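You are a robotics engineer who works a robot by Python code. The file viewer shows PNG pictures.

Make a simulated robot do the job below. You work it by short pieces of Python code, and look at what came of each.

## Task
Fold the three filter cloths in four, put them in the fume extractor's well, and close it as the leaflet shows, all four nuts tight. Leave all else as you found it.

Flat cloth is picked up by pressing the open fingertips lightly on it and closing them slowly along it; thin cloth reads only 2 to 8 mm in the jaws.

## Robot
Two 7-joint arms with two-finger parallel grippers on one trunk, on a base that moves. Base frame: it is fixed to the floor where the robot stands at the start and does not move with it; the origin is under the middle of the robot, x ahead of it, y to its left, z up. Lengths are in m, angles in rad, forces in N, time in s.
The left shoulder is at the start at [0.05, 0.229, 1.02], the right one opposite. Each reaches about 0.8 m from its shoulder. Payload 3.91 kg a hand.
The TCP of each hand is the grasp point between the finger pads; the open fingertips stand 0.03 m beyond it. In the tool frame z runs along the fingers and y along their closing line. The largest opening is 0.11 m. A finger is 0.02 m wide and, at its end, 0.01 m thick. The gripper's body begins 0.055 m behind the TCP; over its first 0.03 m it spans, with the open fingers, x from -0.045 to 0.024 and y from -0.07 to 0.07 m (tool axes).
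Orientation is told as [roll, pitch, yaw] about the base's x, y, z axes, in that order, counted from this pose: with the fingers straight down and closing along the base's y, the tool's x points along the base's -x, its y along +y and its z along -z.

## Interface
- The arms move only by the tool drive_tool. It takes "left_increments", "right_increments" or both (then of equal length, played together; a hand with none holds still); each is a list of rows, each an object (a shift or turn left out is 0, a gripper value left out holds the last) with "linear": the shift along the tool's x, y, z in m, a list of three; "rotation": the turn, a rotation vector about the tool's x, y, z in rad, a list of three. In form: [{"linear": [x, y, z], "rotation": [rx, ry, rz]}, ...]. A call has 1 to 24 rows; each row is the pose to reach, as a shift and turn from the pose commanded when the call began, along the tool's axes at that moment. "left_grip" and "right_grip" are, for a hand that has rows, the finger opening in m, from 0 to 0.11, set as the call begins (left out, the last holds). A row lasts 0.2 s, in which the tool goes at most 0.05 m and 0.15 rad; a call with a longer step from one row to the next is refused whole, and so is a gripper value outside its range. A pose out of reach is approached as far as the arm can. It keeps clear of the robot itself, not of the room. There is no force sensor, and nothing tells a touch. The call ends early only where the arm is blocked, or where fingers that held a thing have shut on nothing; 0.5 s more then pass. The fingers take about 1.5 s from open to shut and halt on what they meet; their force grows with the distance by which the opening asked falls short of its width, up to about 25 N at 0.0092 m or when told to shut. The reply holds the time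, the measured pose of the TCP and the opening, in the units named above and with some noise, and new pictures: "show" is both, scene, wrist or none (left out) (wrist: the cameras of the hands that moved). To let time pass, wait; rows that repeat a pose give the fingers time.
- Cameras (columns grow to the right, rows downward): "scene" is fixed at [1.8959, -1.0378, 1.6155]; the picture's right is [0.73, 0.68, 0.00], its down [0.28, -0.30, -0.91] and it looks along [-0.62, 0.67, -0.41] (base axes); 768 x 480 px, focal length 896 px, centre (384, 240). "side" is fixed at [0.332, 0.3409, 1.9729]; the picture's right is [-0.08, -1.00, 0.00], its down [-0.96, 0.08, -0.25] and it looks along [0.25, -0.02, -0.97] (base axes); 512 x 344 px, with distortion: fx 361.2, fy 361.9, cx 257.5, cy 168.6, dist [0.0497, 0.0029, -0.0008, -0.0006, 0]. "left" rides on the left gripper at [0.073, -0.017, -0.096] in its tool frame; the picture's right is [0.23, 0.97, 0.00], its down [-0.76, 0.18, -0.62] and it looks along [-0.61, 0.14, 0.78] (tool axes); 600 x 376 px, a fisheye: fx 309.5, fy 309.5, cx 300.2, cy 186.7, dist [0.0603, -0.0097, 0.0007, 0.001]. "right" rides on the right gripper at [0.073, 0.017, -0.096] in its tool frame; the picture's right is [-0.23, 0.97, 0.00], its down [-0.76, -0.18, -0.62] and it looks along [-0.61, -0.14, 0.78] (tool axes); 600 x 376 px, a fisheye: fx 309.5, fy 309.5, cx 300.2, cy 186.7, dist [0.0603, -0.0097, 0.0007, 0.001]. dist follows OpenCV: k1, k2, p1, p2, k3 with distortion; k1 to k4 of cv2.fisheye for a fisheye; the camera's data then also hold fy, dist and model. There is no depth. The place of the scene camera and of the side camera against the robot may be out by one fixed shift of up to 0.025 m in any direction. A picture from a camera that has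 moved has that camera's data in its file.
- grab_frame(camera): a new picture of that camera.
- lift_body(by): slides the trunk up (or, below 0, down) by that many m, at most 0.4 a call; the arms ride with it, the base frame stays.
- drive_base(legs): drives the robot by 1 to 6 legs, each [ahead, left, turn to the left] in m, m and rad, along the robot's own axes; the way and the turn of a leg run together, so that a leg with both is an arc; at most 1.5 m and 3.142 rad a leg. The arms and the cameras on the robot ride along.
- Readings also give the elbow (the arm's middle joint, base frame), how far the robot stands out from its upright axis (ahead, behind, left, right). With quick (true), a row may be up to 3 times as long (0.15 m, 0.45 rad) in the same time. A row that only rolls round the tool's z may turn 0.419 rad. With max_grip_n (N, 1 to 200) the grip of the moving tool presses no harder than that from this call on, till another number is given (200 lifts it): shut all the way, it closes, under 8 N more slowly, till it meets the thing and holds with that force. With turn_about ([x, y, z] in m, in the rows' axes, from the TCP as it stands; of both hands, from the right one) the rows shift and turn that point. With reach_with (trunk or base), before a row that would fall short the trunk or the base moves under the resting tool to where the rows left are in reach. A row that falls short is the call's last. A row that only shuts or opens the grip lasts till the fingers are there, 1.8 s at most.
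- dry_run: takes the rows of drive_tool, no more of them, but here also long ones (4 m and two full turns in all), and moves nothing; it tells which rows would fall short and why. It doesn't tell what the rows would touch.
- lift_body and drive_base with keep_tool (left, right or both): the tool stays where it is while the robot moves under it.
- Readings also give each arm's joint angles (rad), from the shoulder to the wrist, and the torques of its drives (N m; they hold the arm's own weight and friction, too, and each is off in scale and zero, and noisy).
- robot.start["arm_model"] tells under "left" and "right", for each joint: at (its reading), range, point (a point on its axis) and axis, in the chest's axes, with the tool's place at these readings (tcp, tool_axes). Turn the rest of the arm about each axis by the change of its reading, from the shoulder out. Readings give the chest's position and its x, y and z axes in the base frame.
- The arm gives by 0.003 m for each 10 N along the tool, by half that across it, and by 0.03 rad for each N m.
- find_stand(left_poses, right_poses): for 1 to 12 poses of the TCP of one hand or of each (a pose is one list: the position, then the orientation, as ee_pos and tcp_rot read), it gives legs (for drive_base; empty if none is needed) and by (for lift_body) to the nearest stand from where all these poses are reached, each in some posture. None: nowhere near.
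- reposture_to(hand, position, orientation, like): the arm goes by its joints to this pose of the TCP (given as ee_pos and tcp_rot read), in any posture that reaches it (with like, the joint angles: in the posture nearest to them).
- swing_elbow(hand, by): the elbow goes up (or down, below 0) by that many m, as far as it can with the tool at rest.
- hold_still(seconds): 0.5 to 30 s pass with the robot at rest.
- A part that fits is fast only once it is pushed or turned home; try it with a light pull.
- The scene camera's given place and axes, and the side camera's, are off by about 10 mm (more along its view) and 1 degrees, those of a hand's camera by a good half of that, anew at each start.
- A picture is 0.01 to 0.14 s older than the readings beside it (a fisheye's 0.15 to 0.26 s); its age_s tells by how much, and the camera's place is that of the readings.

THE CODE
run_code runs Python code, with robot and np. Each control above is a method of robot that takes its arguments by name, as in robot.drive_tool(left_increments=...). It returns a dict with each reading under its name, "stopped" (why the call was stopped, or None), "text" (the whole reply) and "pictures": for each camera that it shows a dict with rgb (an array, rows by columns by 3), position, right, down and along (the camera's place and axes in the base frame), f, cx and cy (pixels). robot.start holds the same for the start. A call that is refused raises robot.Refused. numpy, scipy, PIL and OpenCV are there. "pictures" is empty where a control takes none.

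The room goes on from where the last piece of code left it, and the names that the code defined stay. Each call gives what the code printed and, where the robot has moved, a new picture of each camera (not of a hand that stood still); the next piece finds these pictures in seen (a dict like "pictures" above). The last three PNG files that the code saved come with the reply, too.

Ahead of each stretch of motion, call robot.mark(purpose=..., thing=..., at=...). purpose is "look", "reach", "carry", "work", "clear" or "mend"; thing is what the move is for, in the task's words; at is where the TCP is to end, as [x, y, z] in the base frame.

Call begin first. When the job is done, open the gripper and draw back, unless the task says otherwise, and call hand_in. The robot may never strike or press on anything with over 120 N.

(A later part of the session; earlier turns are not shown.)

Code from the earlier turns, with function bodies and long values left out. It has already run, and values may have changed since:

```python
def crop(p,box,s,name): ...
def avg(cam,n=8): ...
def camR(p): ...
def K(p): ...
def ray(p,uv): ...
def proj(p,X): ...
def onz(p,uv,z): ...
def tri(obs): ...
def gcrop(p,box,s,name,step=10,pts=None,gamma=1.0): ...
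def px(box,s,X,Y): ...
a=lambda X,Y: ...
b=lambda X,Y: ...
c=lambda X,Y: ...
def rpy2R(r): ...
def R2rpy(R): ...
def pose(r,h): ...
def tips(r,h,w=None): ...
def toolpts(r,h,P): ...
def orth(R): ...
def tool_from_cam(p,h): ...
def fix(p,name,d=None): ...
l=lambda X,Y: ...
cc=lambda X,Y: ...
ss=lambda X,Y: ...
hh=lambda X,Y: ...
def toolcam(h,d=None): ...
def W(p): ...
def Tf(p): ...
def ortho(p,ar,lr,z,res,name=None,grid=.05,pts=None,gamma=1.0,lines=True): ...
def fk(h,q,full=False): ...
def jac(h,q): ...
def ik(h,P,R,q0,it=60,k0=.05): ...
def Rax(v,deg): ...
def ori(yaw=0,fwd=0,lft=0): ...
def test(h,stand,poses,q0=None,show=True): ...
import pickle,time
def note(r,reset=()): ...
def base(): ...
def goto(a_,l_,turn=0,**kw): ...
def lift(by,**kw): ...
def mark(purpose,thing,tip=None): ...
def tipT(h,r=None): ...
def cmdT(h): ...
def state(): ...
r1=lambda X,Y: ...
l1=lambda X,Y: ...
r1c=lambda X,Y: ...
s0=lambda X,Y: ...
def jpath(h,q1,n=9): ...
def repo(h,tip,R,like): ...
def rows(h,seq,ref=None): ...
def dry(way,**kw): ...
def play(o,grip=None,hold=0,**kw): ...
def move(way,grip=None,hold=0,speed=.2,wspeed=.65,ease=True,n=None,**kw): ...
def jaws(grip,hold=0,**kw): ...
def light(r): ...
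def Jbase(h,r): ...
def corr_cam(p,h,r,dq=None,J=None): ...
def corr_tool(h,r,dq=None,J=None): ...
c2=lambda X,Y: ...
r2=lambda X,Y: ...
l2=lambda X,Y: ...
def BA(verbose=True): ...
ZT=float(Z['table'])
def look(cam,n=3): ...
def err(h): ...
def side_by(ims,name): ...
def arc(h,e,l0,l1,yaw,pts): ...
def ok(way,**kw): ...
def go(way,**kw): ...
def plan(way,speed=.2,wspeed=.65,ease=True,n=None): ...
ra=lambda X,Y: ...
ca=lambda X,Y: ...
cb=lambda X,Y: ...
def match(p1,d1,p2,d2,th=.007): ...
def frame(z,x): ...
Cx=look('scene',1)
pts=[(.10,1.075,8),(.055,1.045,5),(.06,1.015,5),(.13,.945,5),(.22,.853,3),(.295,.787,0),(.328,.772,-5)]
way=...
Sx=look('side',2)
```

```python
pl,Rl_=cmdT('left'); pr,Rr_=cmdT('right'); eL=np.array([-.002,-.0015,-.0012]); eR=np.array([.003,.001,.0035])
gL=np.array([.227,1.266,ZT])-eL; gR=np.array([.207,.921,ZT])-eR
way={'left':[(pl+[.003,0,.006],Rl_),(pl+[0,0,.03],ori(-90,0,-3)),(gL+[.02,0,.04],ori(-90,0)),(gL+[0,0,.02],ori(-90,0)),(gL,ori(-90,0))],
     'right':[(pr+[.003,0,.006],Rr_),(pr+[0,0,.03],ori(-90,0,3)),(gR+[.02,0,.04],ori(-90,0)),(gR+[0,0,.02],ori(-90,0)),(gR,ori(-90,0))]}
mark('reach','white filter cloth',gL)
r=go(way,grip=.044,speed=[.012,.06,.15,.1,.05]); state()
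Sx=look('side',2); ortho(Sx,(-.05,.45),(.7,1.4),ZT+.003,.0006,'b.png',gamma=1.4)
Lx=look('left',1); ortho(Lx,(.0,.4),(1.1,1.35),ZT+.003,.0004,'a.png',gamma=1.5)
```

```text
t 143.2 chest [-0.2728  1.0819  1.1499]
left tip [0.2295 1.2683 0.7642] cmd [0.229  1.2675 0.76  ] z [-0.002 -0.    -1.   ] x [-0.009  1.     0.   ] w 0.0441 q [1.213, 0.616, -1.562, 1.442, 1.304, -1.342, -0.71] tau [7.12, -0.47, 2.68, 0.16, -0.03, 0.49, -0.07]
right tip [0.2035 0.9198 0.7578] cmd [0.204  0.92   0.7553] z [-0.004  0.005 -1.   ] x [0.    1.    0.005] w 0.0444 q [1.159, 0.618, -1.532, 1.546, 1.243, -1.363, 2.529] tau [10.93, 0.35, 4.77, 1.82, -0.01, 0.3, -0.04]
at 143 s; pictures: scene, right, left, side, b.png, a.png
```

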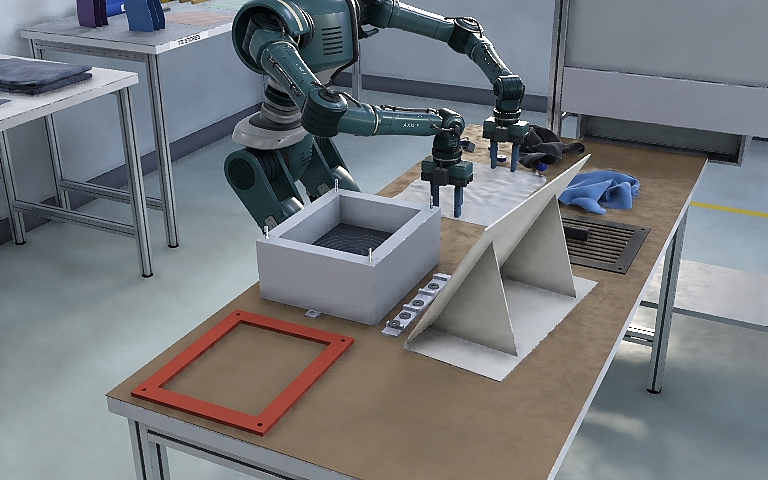

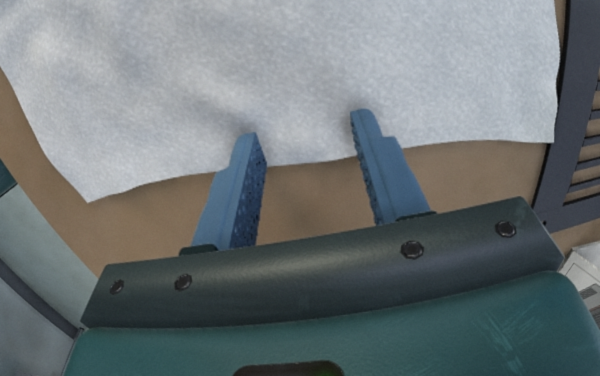

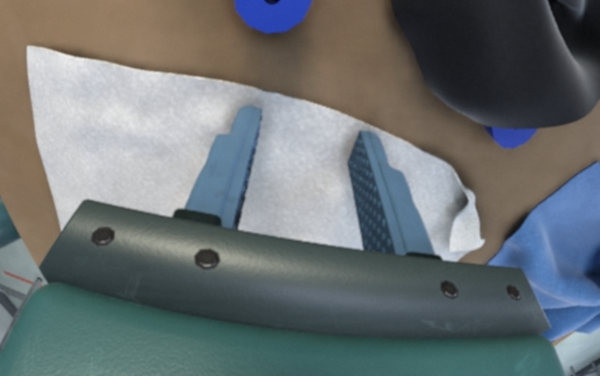

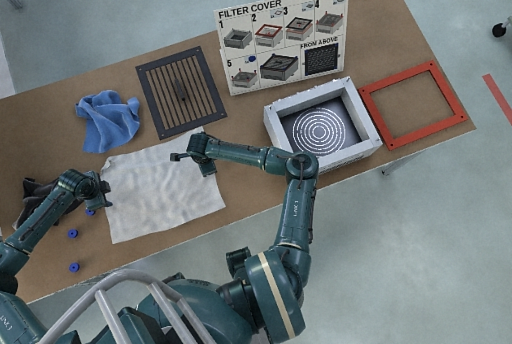

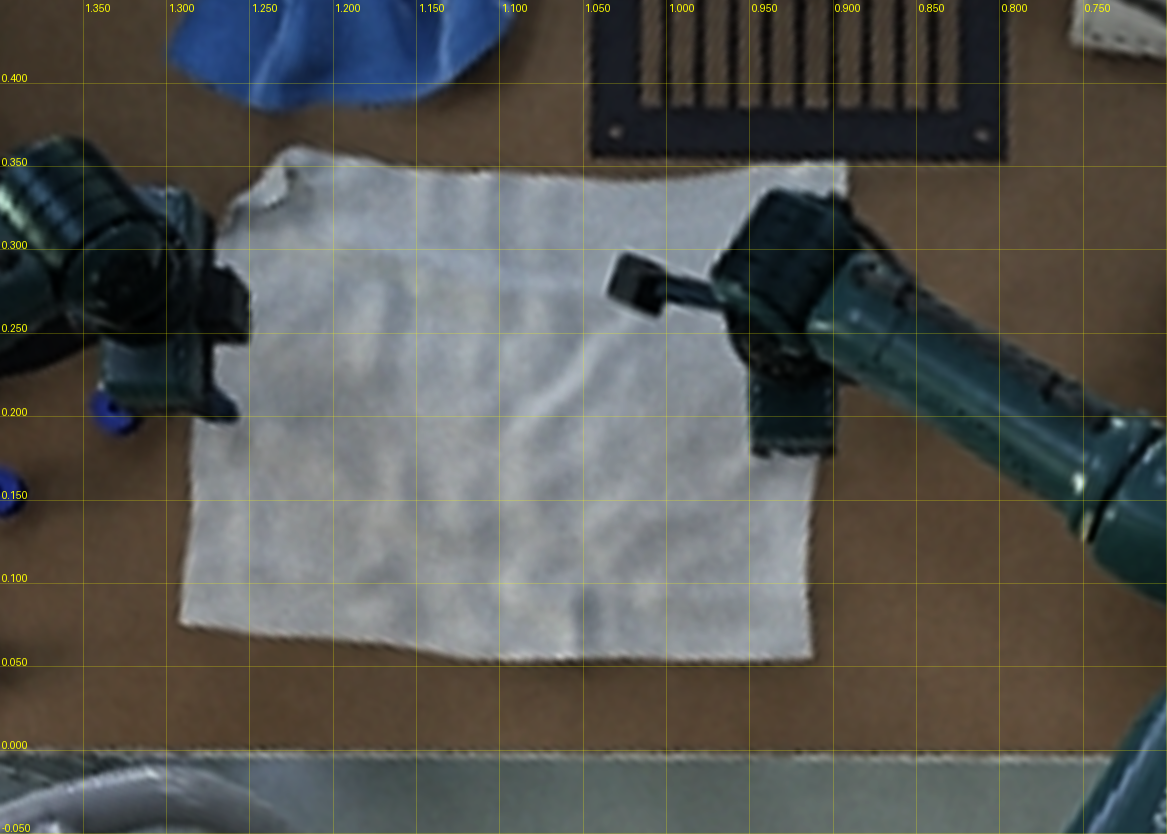

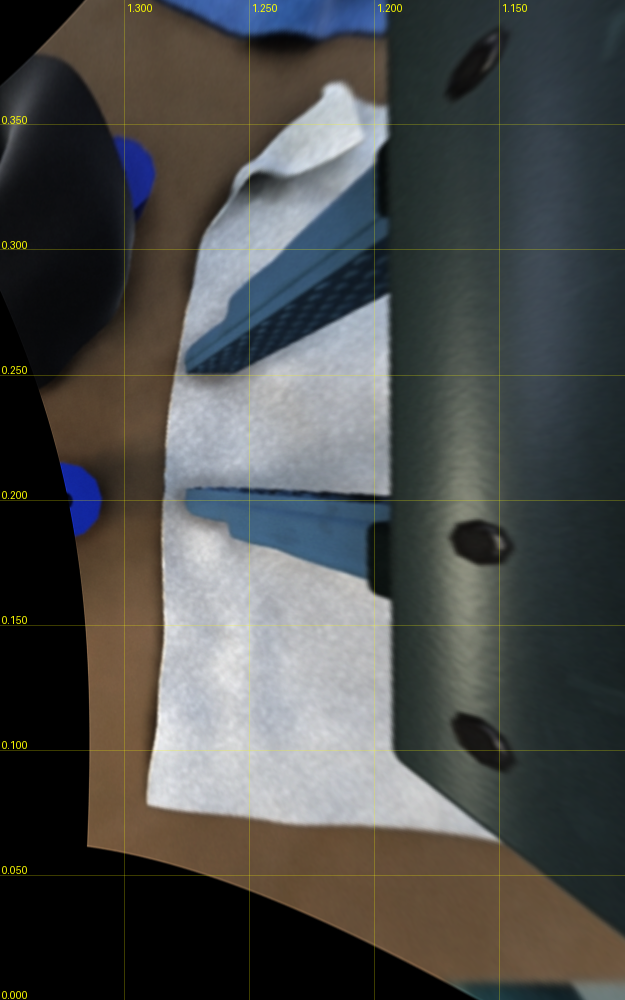

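```python
mark('work','white filter cloth',gL)
r=jaws({'left':.022,'right':.022}); r=jaws({'left':0,'right':0}); print(r['left_gripper_width'],r['right_gripper_width'])
pl,Rl_=cmdT('left'); pr,Rr_=cmdT('right')
way={'left':[(pl+[0,0,.05],ori(-90,0)),(np.array([.245,1.2665,.93]),ori(-90,0))],'right':[(pr+[0.003,0,.05],ori(-90,0)),(np.array([.24,.919,.925]),ori(-90,0))]}
r=go(way,speed=.1); state(); time.sleep(.8)
Cx=look('scene',1); gcrop(Cx,(420,80,540,220),7,'b.png')
```

```text
0.0051 0.0072
t 151.9 chest [-0.2718  1.0821  1.1485]
left tip [0.2464 1.2669 0.93  ] cmd [0.245  1.2665 0.93  ] z [-0.003 -0.    -1.   ] x [-0.001  1.     0.   ] w 0.0024 q [1.482, 0.639, -1.435, 1.51, 1.497, -1.653, -0.707] tau [10.91, -0.13, 4.69, 0.53, -0.06, -0.04, -0.01]
right tip [0.2405 0.9196 0.9244] cmd [0.24  0.919 0.925] z [-0.007 -0.002 -1.   ] x [ 0.     1.    -0.002] w 0.0024 q [1.45, 0.602, -1.407, 1.529, 1.471, -1.667, 2.487] tau [14.98, 0.54, 6.17, 1.11, -0.05, 0.02, -0.05]
at 153 s; pictures: scene, right, left, side, b.png
```

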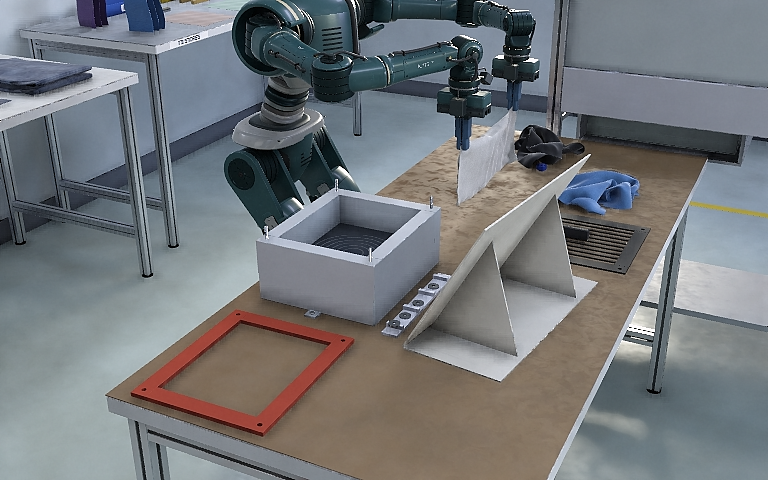

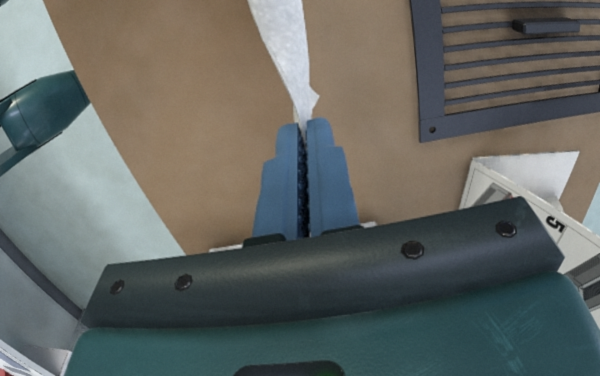

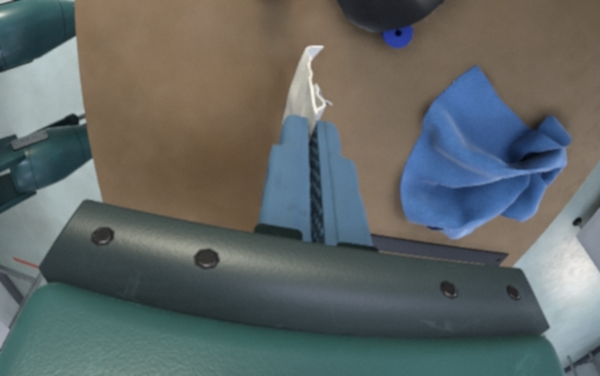

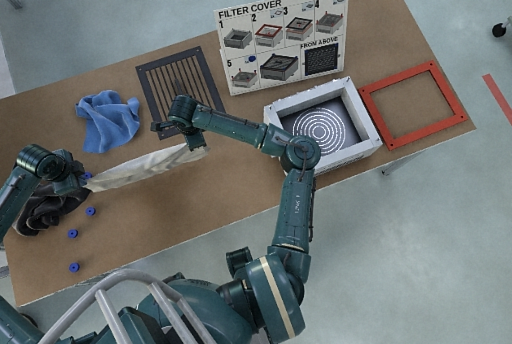

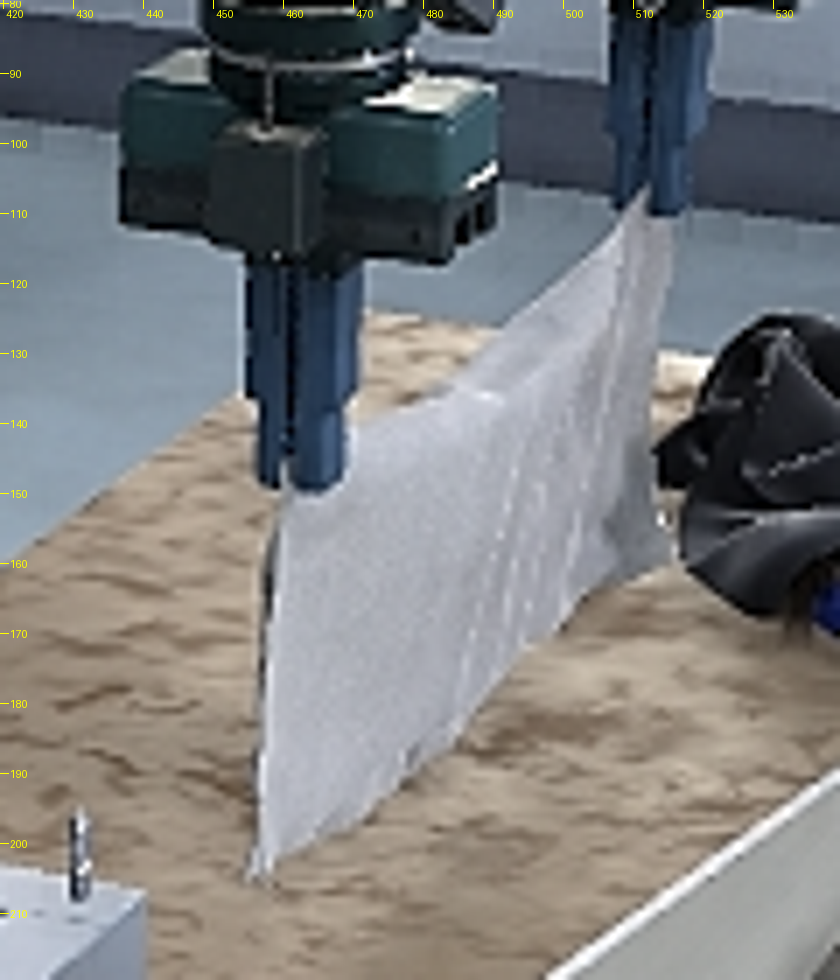

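```python
pts=[(.238,.908,0),(.2,.862,5),(.145,.808,12),(.105,.781,20),(.088,.773,24)]
way={'left':[(np.array([a_,1.269,z]),ori(-90,f)) for a_,z,f in pts],'right':[(np.array([a_-.005,.916,z-.004]),ori(-90,f)) for a_,z,f in pts]}
mark('work','white filter cloth',way['left'][-1][0])
r=go(way,speed=.09); state()
Sx=look('side',3); ortho(Sx,(-.05,.35),(.8,1.4),ZT+.003,.0005,'b.png',gamma=1.8)
Rx=look('right',1); Lx=look('left',1)
```

```text
t 156.5 chest [-0.2717  1.0822  1.1495]
left tip [0.0887 1.2691 0.7729] cmd [0.088 1.269 0.773] z [ 0.401  0.006 -0.916] x [-0.003  1.     0.005] w 0.0024 q [1.058, 0.956, -1.742, 2.299, 0.52, -1.321, -0.033] tau [6.15, 1.95, 3.12, 2.01, -0.24, -0.18, -0.07]
right tip [0.0834 0.9161 0.7689] cmd [0.083 0.916 0.769] z [ 0.399  0.    -0.917] x [-0.005  1.    -0.002] w 0.0024 q [0.784, 0.894, -1.466, 2.293, 0.457, -1.445, 3.004] tau [8.28, 2.59, 3.84, 3.93, -0.27, -0.04, -0.02]
at 156 s; pictures: scene, right, left, side, b.png
```

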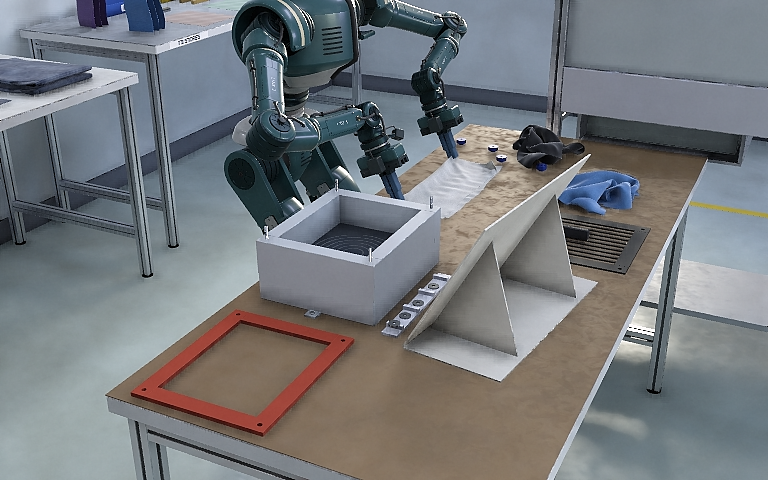

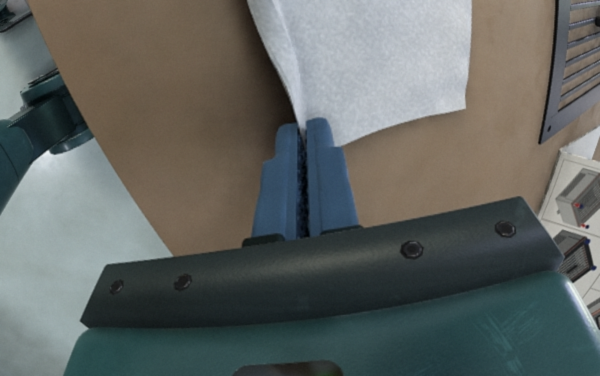

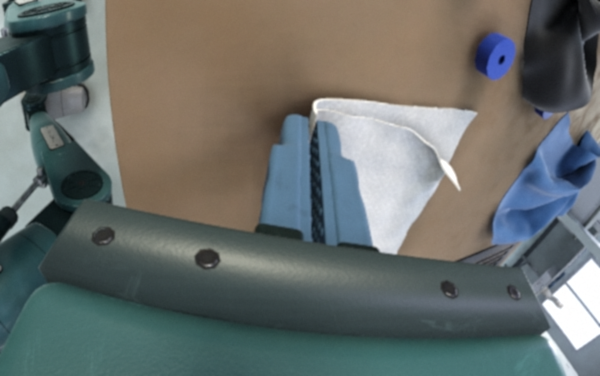

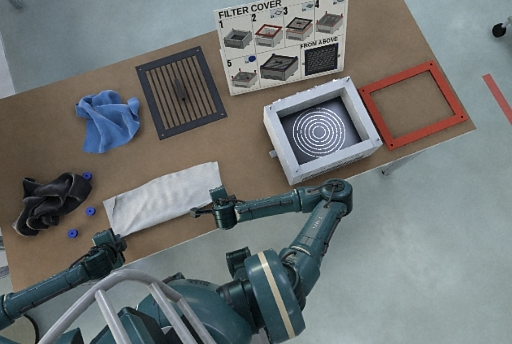

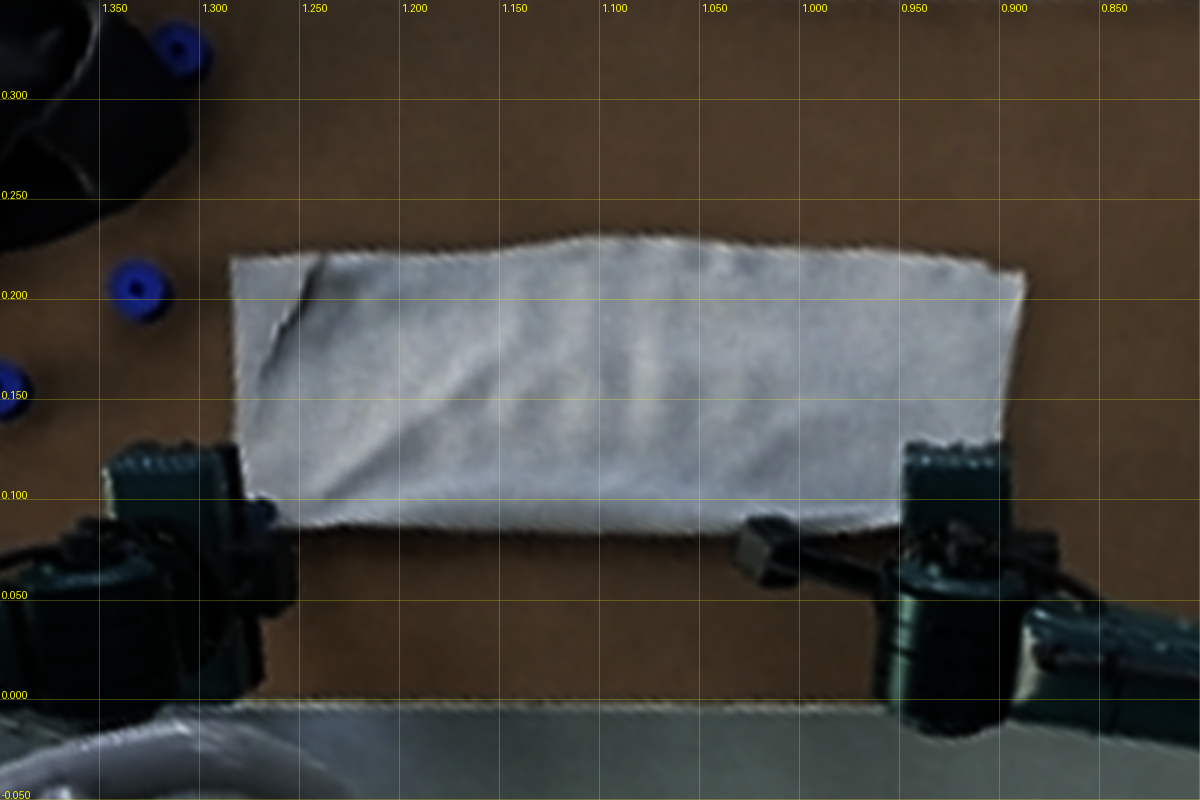

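```python
pl,Rl_=cmdT('left'); pr,Rr_=cmdT('right')
fL=np.array([.215,1.09,ZT])-eL; nR=np.array([.09,1.09,ZT])-eR
way={'left':[(pl+[-.002,0,.008],Rl_),(pl+[0,0,.03],ori(-90,18)),(pl+[.05,-.02,.08],ori(-115,5)),(fL+[0,.05,.085],ori(-165,-5)),(fL+[0,0,.07],ori(-180,-10))],
     'right':[(pr+[-.002,0,.008],Rr_),(pr+[0,0,.03],ori(-85,18)),(pr+[0.005,.02,.07],ori(-60,12)),(nR+[0,-.07,.075],ori(-15,10)),(nR+[0,0,.07],ori(0,10))]}
mark('reach','white filter cloth',way['left'][-1][0])
r=go(way,grip=.04,speed=[.014,.06,.15,.2,.12]); state()
Rx=look('right',2); Lx=look('left',2)
ortho(Rx,(.03,.3),(.86,1.32),ZT+.003,.00033,'a.png',gamma=1.8)
ortho(Lx,(.03,.3),(.86,1.32),ZT+.003,.00033,'c.png',gamma=1.8)
```

```text
t 161.7 chest [-0.2719  1.0822  1.149 ]
left tip [0.2173 1.0915 0.8293] cmd [0.217  1.0915 0.83  ] z [-0.179  0.004 -0.984] x [ 0.984  0.005 -0.179] w 0.0405 q [1.367, 0.127, -1.585, 1.124, 1.555, -1.548, -2.142] tau [11.76, -0.78, 3.97, 0.77, 0.01, -0.04, 0.04]
right tip [0.0873 1.0887 0.8259] cmd [0.087  1.089  0.8253] z [ 0.17  -0.    -0.985] x [-0.985  0.003 -0.17 ] w 0.0405 q [1.147, 0.276, -1.522, 1.955, 0.995, -1.669, 1.639] tau [11.06, -0.53, 5.59, 2.78, -0.2, 0.08, -0.05]
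at 162 s; pictures: scene, right, left, side, a.png, c.png
```

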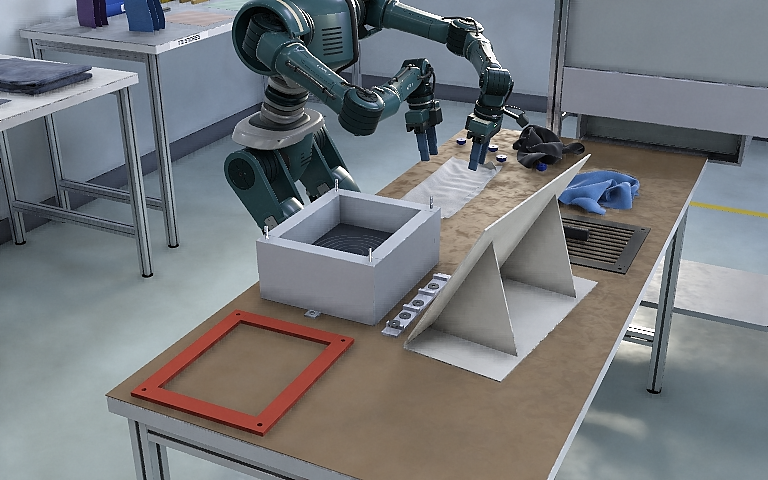

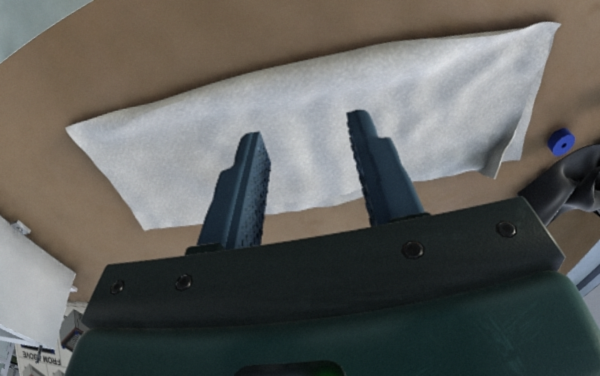

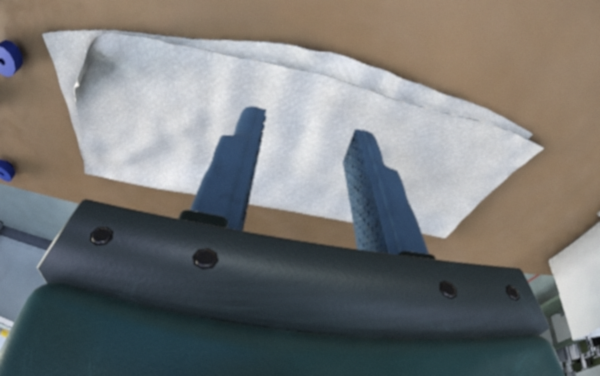

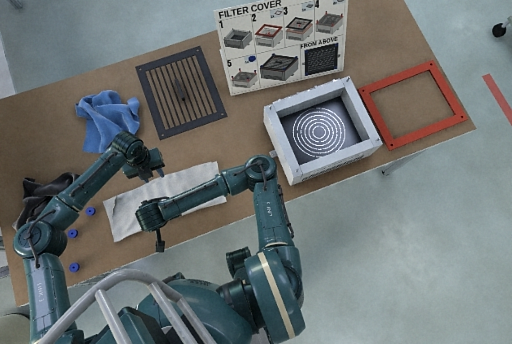

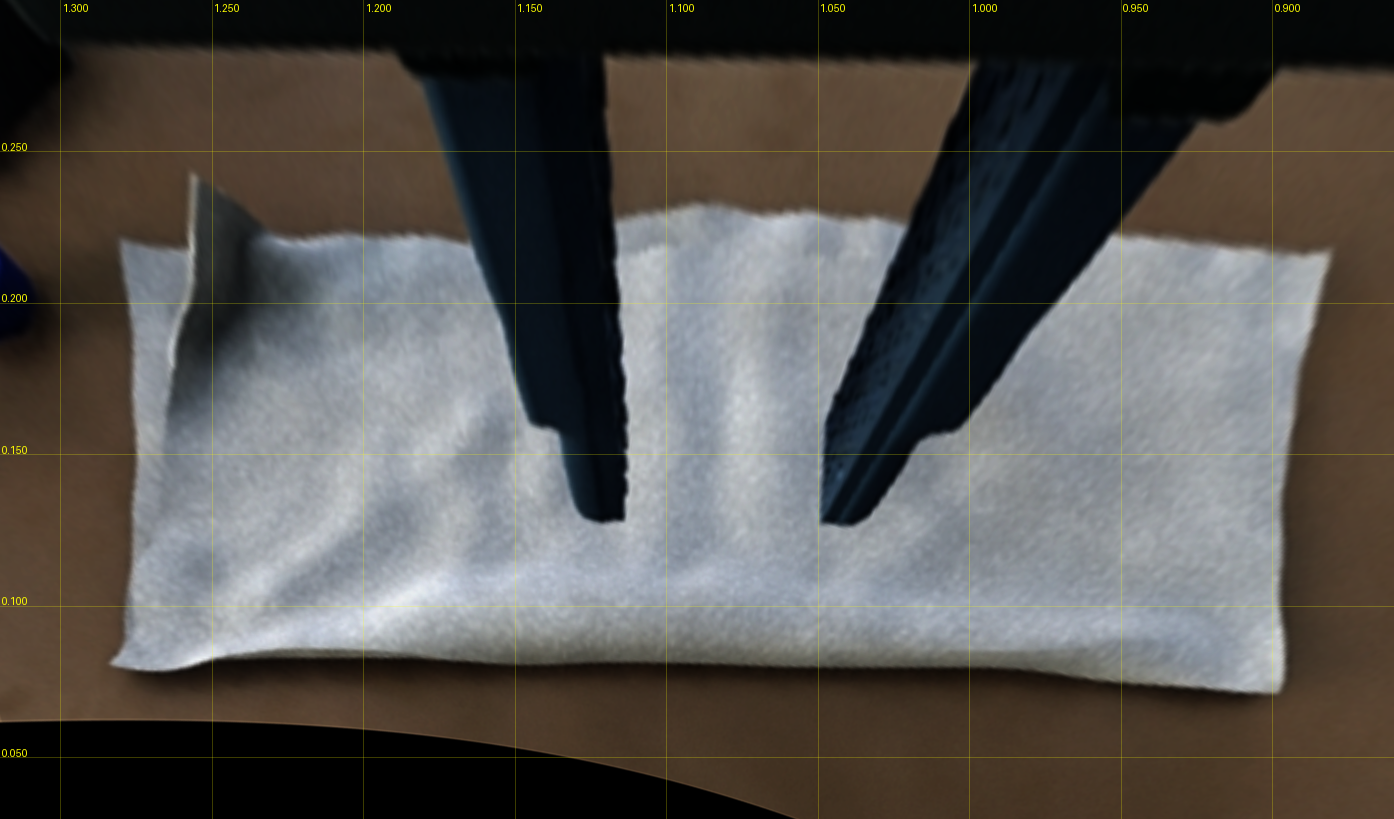

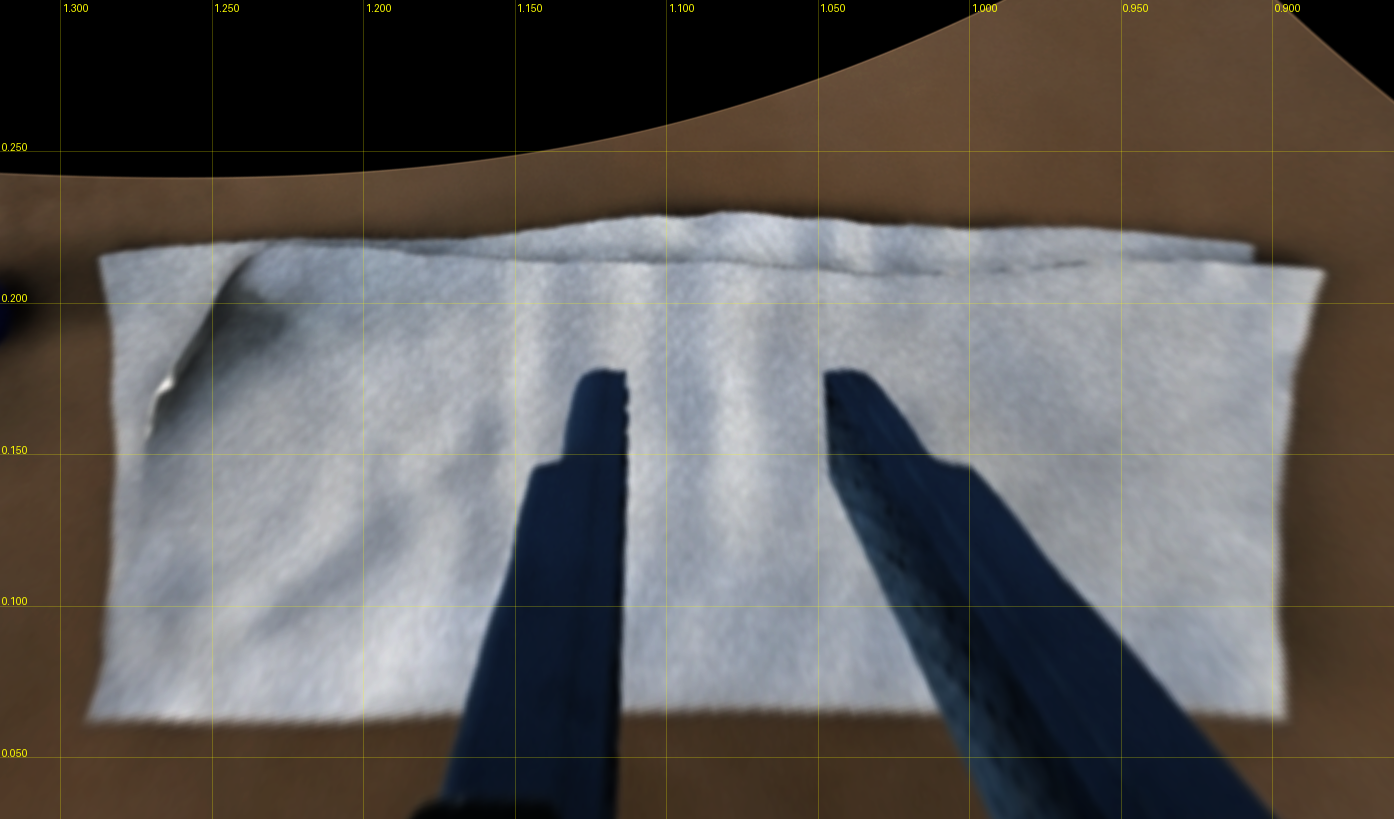

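```python
eL=err('left'); eR=err('right')
mark('work','white filter cloth',[.205,1.24,ZT])
Rf=ori(-180,0)
r=go({'left':[(np.array([.195,1.17,ZT+.03])-eL,Rf),(np.array([.195,1.195,ZT+.010])-eL,Rf),(np.array([.205,1.238,ZT+.0075])-eL,Rf),(np.array([.205,1.238,ZT+.002])-eL,Rf)]},speed=[.15,.1,.06,.02],hold=1)
fL=np.array([.2165,1.095,ZT+.002])-eL; nR=np.array([.088,1.092,ZT+.002])-eR
pl,_=cmdT('left'); pr,Rr_=cmdT('right')
mark('reach','white filter cloth',fL)
r=go({'left':[(pl+[0,0,.03],Rf),(fL+[0,.03,.035],ori(-180,-10)),(fL+[0,0,.018],ori(-180,-12)),(fL,ori(-180,-12))],
      'right':[(pr,Rr_),(nR+[0,0,.04],ori(0,8)),(nR+[0,0,.018],ori(0,8)),(nR,ori(0,8))]},speed=[.08,.15,.1,.05]); state()
Rx=look('right',1); Lx=look('left',1)
ortho(Lx,(.1,.3),(.86,1.32),ZT+.003,.00033,'c.png',gamma=1.8)
```

```text
t 166.7 chest [-0.273   1.0821  1.1498]
left tip [0.2195 1.0962 0.7655] cmd [0.2187 1.0961 0.7619] z [-0.207  0.001 -0.978] x [ 0.978  0.005 -0.207] w 0.0405 q [1.262, 0.073, -1.623, 0.958, 1.522, -1.466, -2.25] tau [8.93, -2.11, 2.22, 0.18, -0.15, 0.72, -0.04]
right tip [0.0845 1.0905 0.7598] cmd [0.0851 1.0905 0.7579] z [ 0.14   0.005 -0.99 ] x [-0.99   0.002 -0.14 ] w 0.0405 q [1.052, 0.272, -1.611, 1.836, 0.902, -1.531, 1.593] tau [10.07, -1.76, 4.33, 2.79, 0.0, 0.12, 0.0]
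at 167 s; pictures: scene, right, left, side, c.png
```

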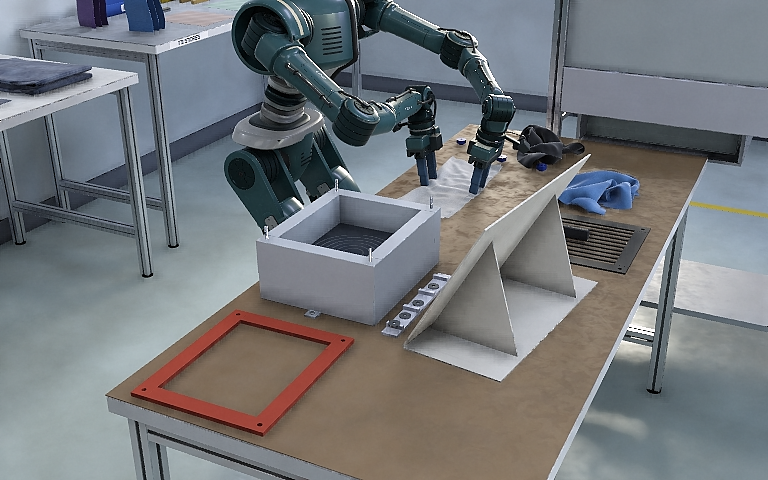

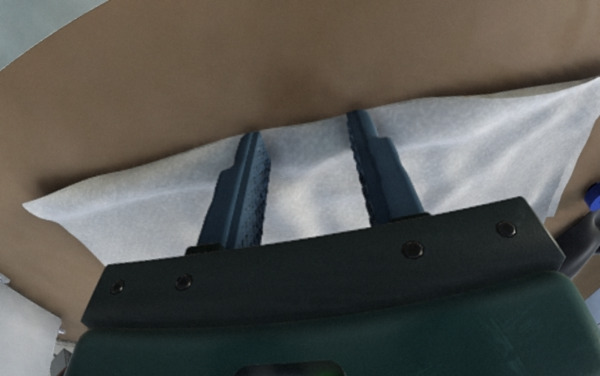

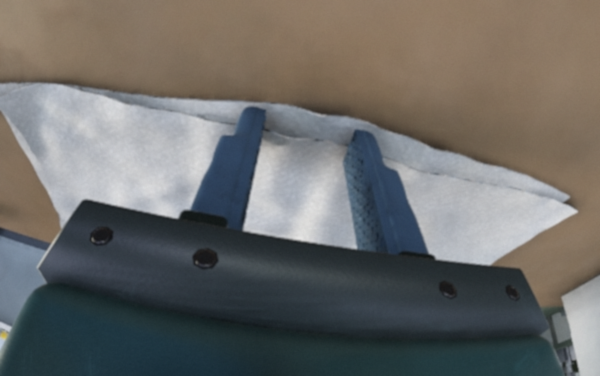

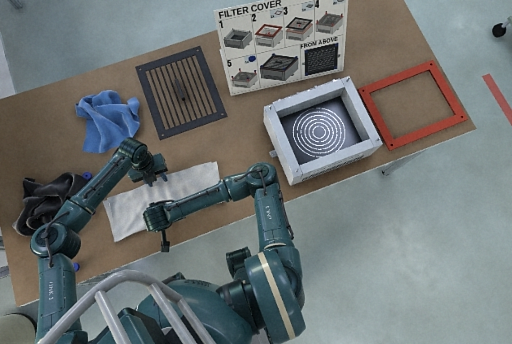

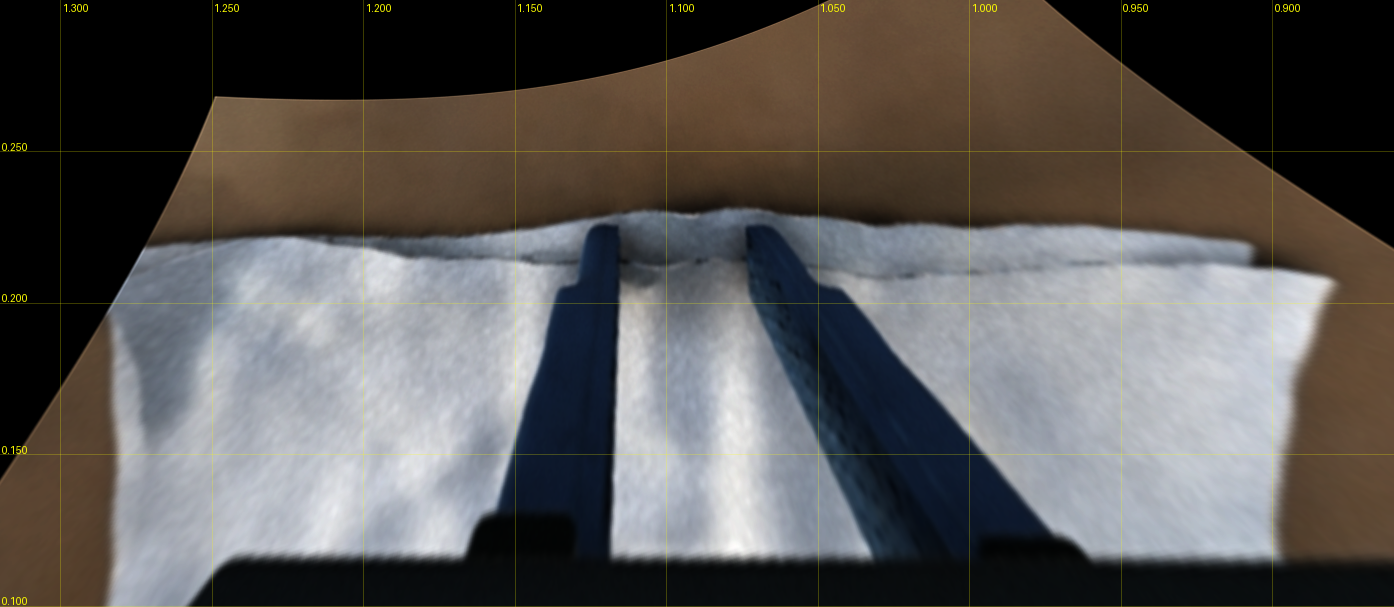

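```python
mark('work','white filter cloth',fL)
r=jaws({'left':.02,'right':.02}); r=jaws({'left':0,'right':0}); state()
Rx=look('right',1); Lx=look('left',1)
ortho(Rx,(.03,.25),(.86,1.32),ZT+.003,.00033,'a.png',gamma=1.8)
ortho(Lx,(.1,.3),(.86,1.32),ZT+.003,.00033,'c.png',gamma=1.8)
```

```text
t 173.0 chest [-0.2725  1.0821  1.1492]
left tip [0.2201 1.0959 0.7658] cmd [0.2187 1.0961 0.7619] z [-0.205 -0.001 -0.979] x [ 0.979  0.003 -0.205] w 0.0054 q [1.278, 0.073, -1.651, 0.962, 1.548, -1.45, -2.248] tau [8.37, -0.99, 1.61, -0.01, -0.26, 0.34, -0.07]
right tip [0.0845 1.0908 0.7595] cmd [0.0851 1.0905 0.7579] z [ 0.133  0.007 -0.991] x [-0.991 -0.001 -0.133] w 0.0024 q [1.052, 0.272, -1.607, 1.834, 0.909, -1.531, 1.588] tau [10.56, -0.4, 4.45, 2.98, 0.07, -0.33, -0.03]
at 173 s; pictures: scene, right, left, side, a.png, c.png
```

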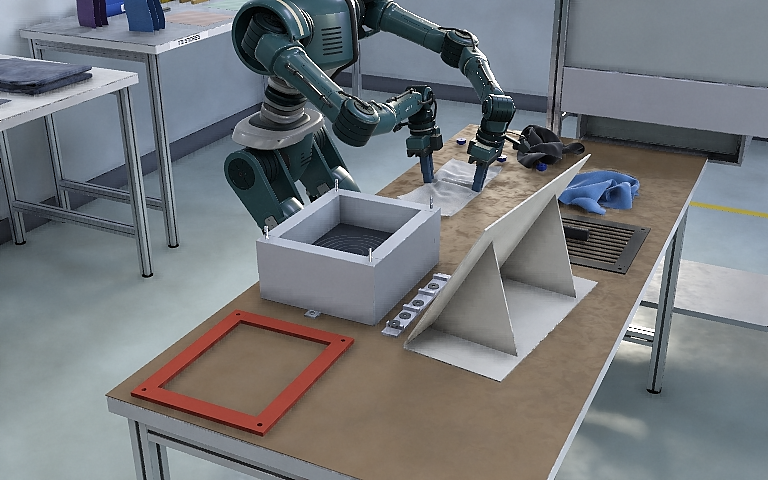

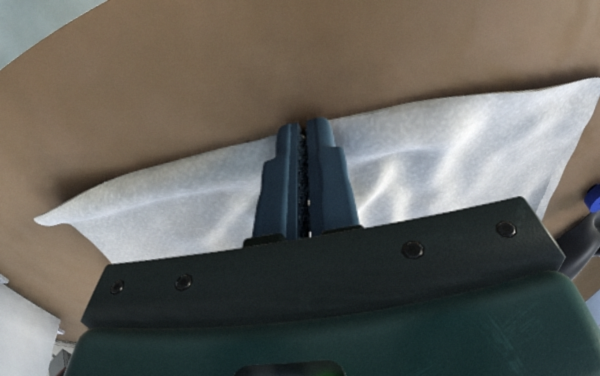

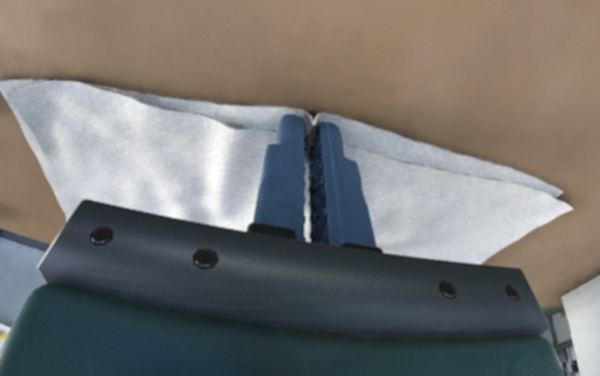

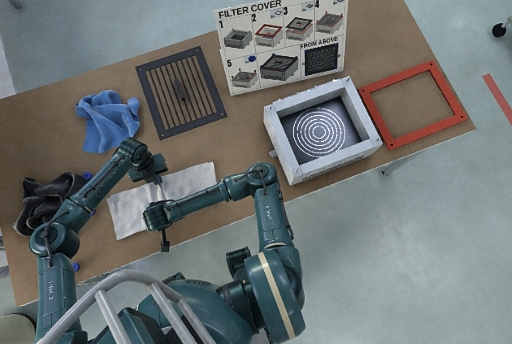

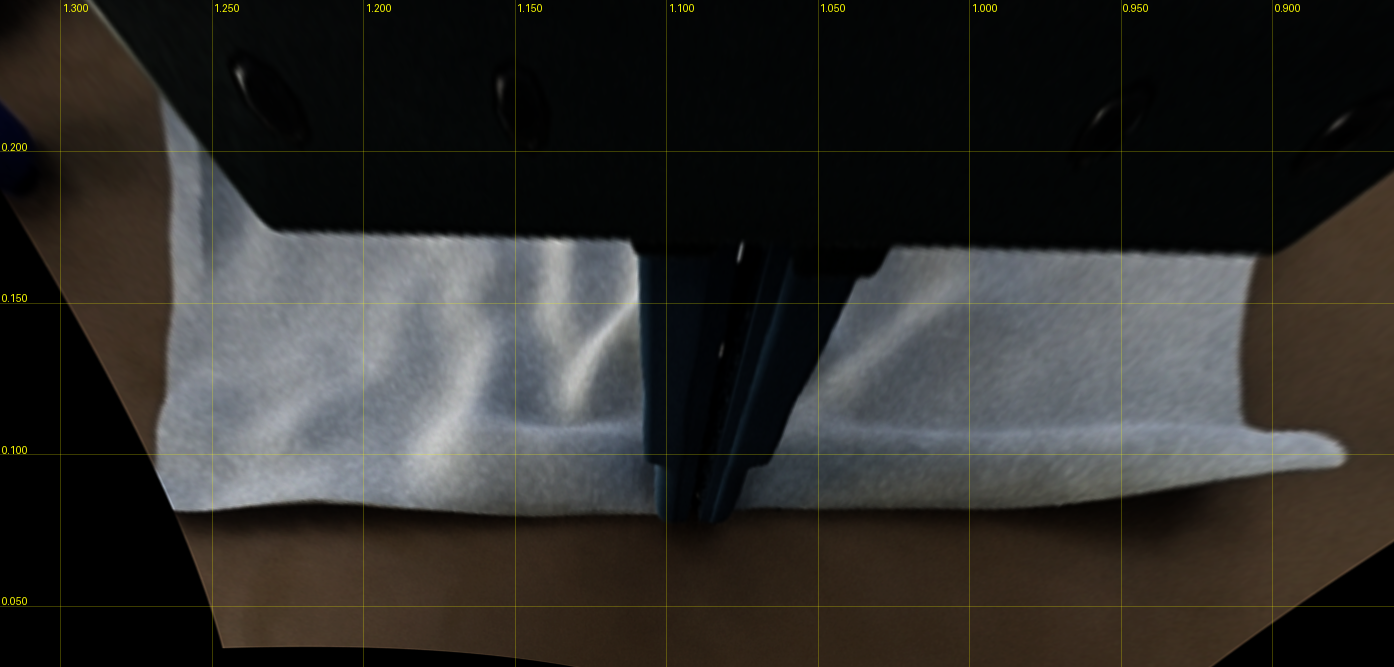

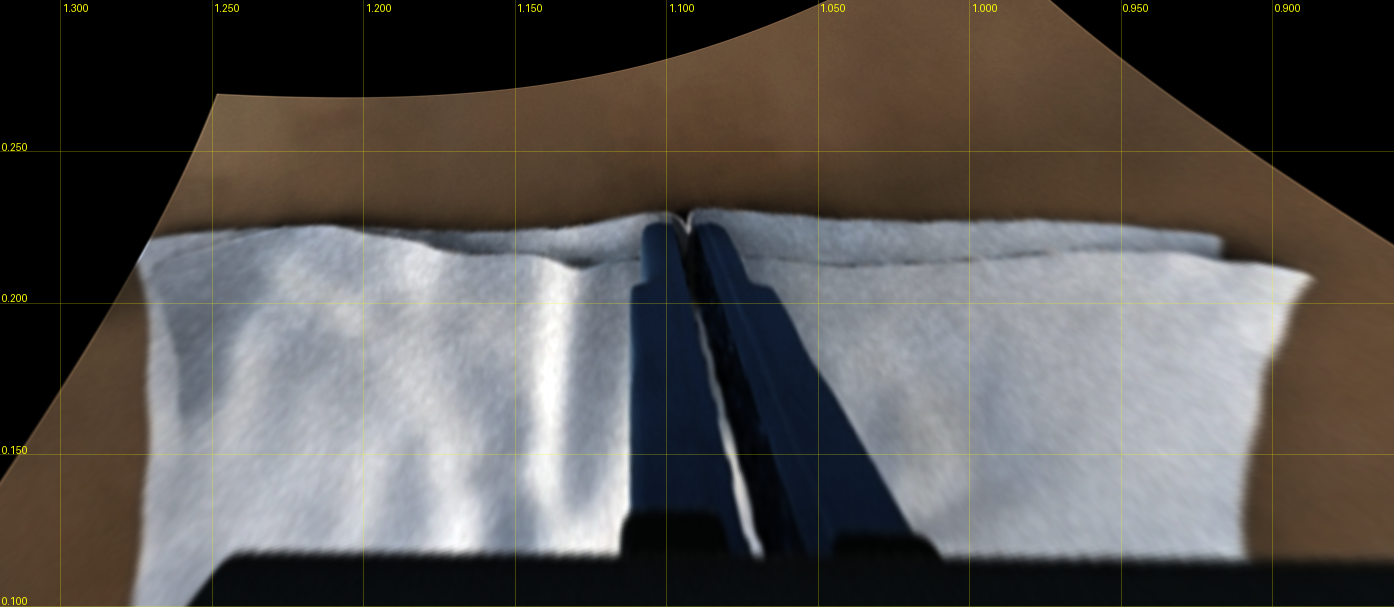

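```python
pl,_=cmdT('left'); pr,_=cmdT('right')
way={'left':[(pl+[0,0,.045],ori(-180,-10)),(np.array([.229,1.088,.90]),ori(-180,-6)),(np.array([.238,1.08,.975]),ori(-180,-3))],
     'right':[(pr+[0,0,.045],ori(0,9)),(np.array([.096,1.083,.896]),ori(0,11)),(np.array([.106,1.076,.971]),ori(0,13))]}
mark('work','white filter cloth',way['left'][-1][0])
r=go(way,speed=.09); state(); time.sleep(.5)
Cx=look('scene',1); gcrop(Cx,(410,70,520,200),7,'c.png',step=20,gamma=1.2)
```

```text
t 176.1 chest [-0.2718  1.0821  1.1499]
left tip [0.2398 1.0801 0.9747] cmd [0.238 1.08  0.975] z [-0.056 -0.    -0.998] x [ 0.998  0.003 -0.056] w 0.0045 q [1.62, 0.122, -1.496, 1.178, 1.632, -1.691, -2.079] tau [11.64, -0.06, 3.92, 0.26, -0.09, 0.11, -0.01]
right tip [0.1066 1.0751 0.9713] cmd [0.106 1.076 0.971] z [ 0.216 -0.002 -0.976] x [-0.976  0.001 -0.216] w 0.0018 q [1.529, 0.307, -1.41, 2.016, 1.379, -1.749, 1.674] tau [11.85, 0.33, 5.67, 0.28, -0.23, 0.05, -0.01]
at 177 s; pictures: scene, right, left, side, c.png
```

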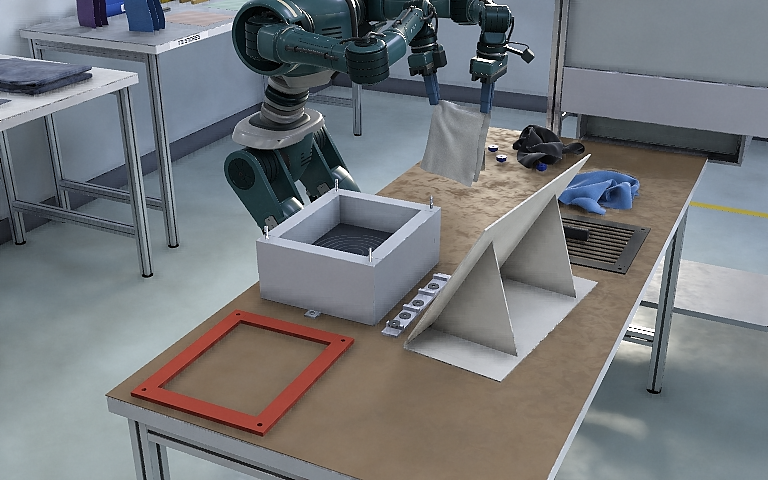

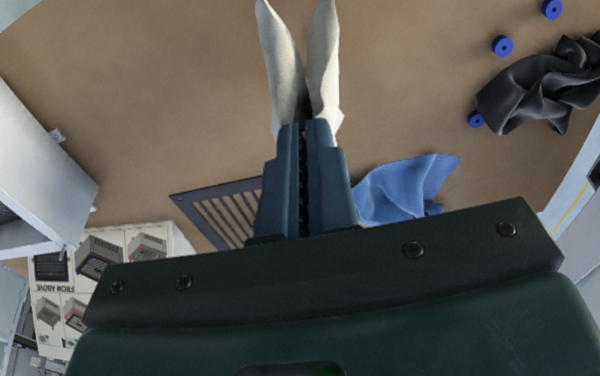

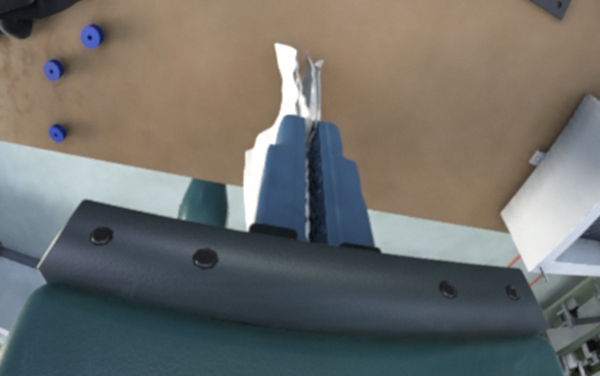

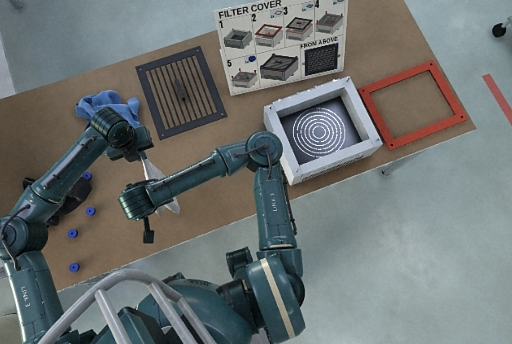

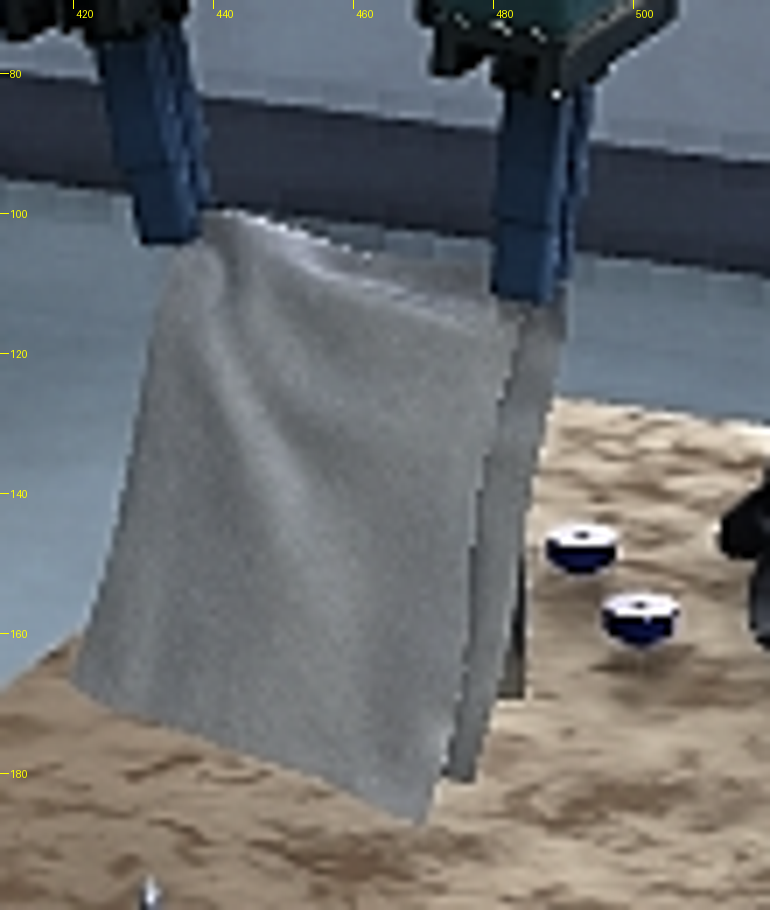

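```python
way={'left':[(np.array([.243,1.05,1.05]),ori(-180,0)),(np.array([.245,1.015,1.105]),ori(-180,2))],
     'right':[(np.array([.111,1.047,1.046]),ori(0,13)),(np.array([.113,1.012,1.101]),ori(0,13))]}
mark('carry','white filter cloth',[.24,.62,.835])
r=go(way,speed=.14)
r=goto(-.268,.515); state(); time.sleep(1.5)
Cx=look('scene',1); Sx=look('side',1); Rx=look('right',2); Lx=look('left',2)
gcrop(Cx,(260,60,440,260),5,'c.png',step=20)
```

```text
base [-0.267   0.5105  1.1494] head 0.0022
t 184.4 chest [-0.267   0.5105  1.1494]
left tip [0.2513 0.4432 1.1038] cmd [0.2513 0.4432 1.1038] z [ 0.033 -0.002 -0.999] x [0.999 0.003 0.033] w 0.0045 q [1.864, -0.145, -1.421, 0.817, 1.688, -1.826, -2.143] tau [11.3, 2.17, 3.1, -0.7, -0.11, 0.11, -0.03]
right tip [0.1191 0.4394 1.101 ] cmd [0.1191 0.4394 1.101 ] z [ 0.222  0.004 -0.975] x [-0.975  0.002 -0.222] w 0.0018 q [1.89, 0.51, -1.346, 1.984, 1.761, -1.782, 1.511] tau [11.64, -0.1, 5.37, -1.82, -0.1, 0.03, -0.01]
at 185 s; pictures: scene, right, left, side, c.png
```

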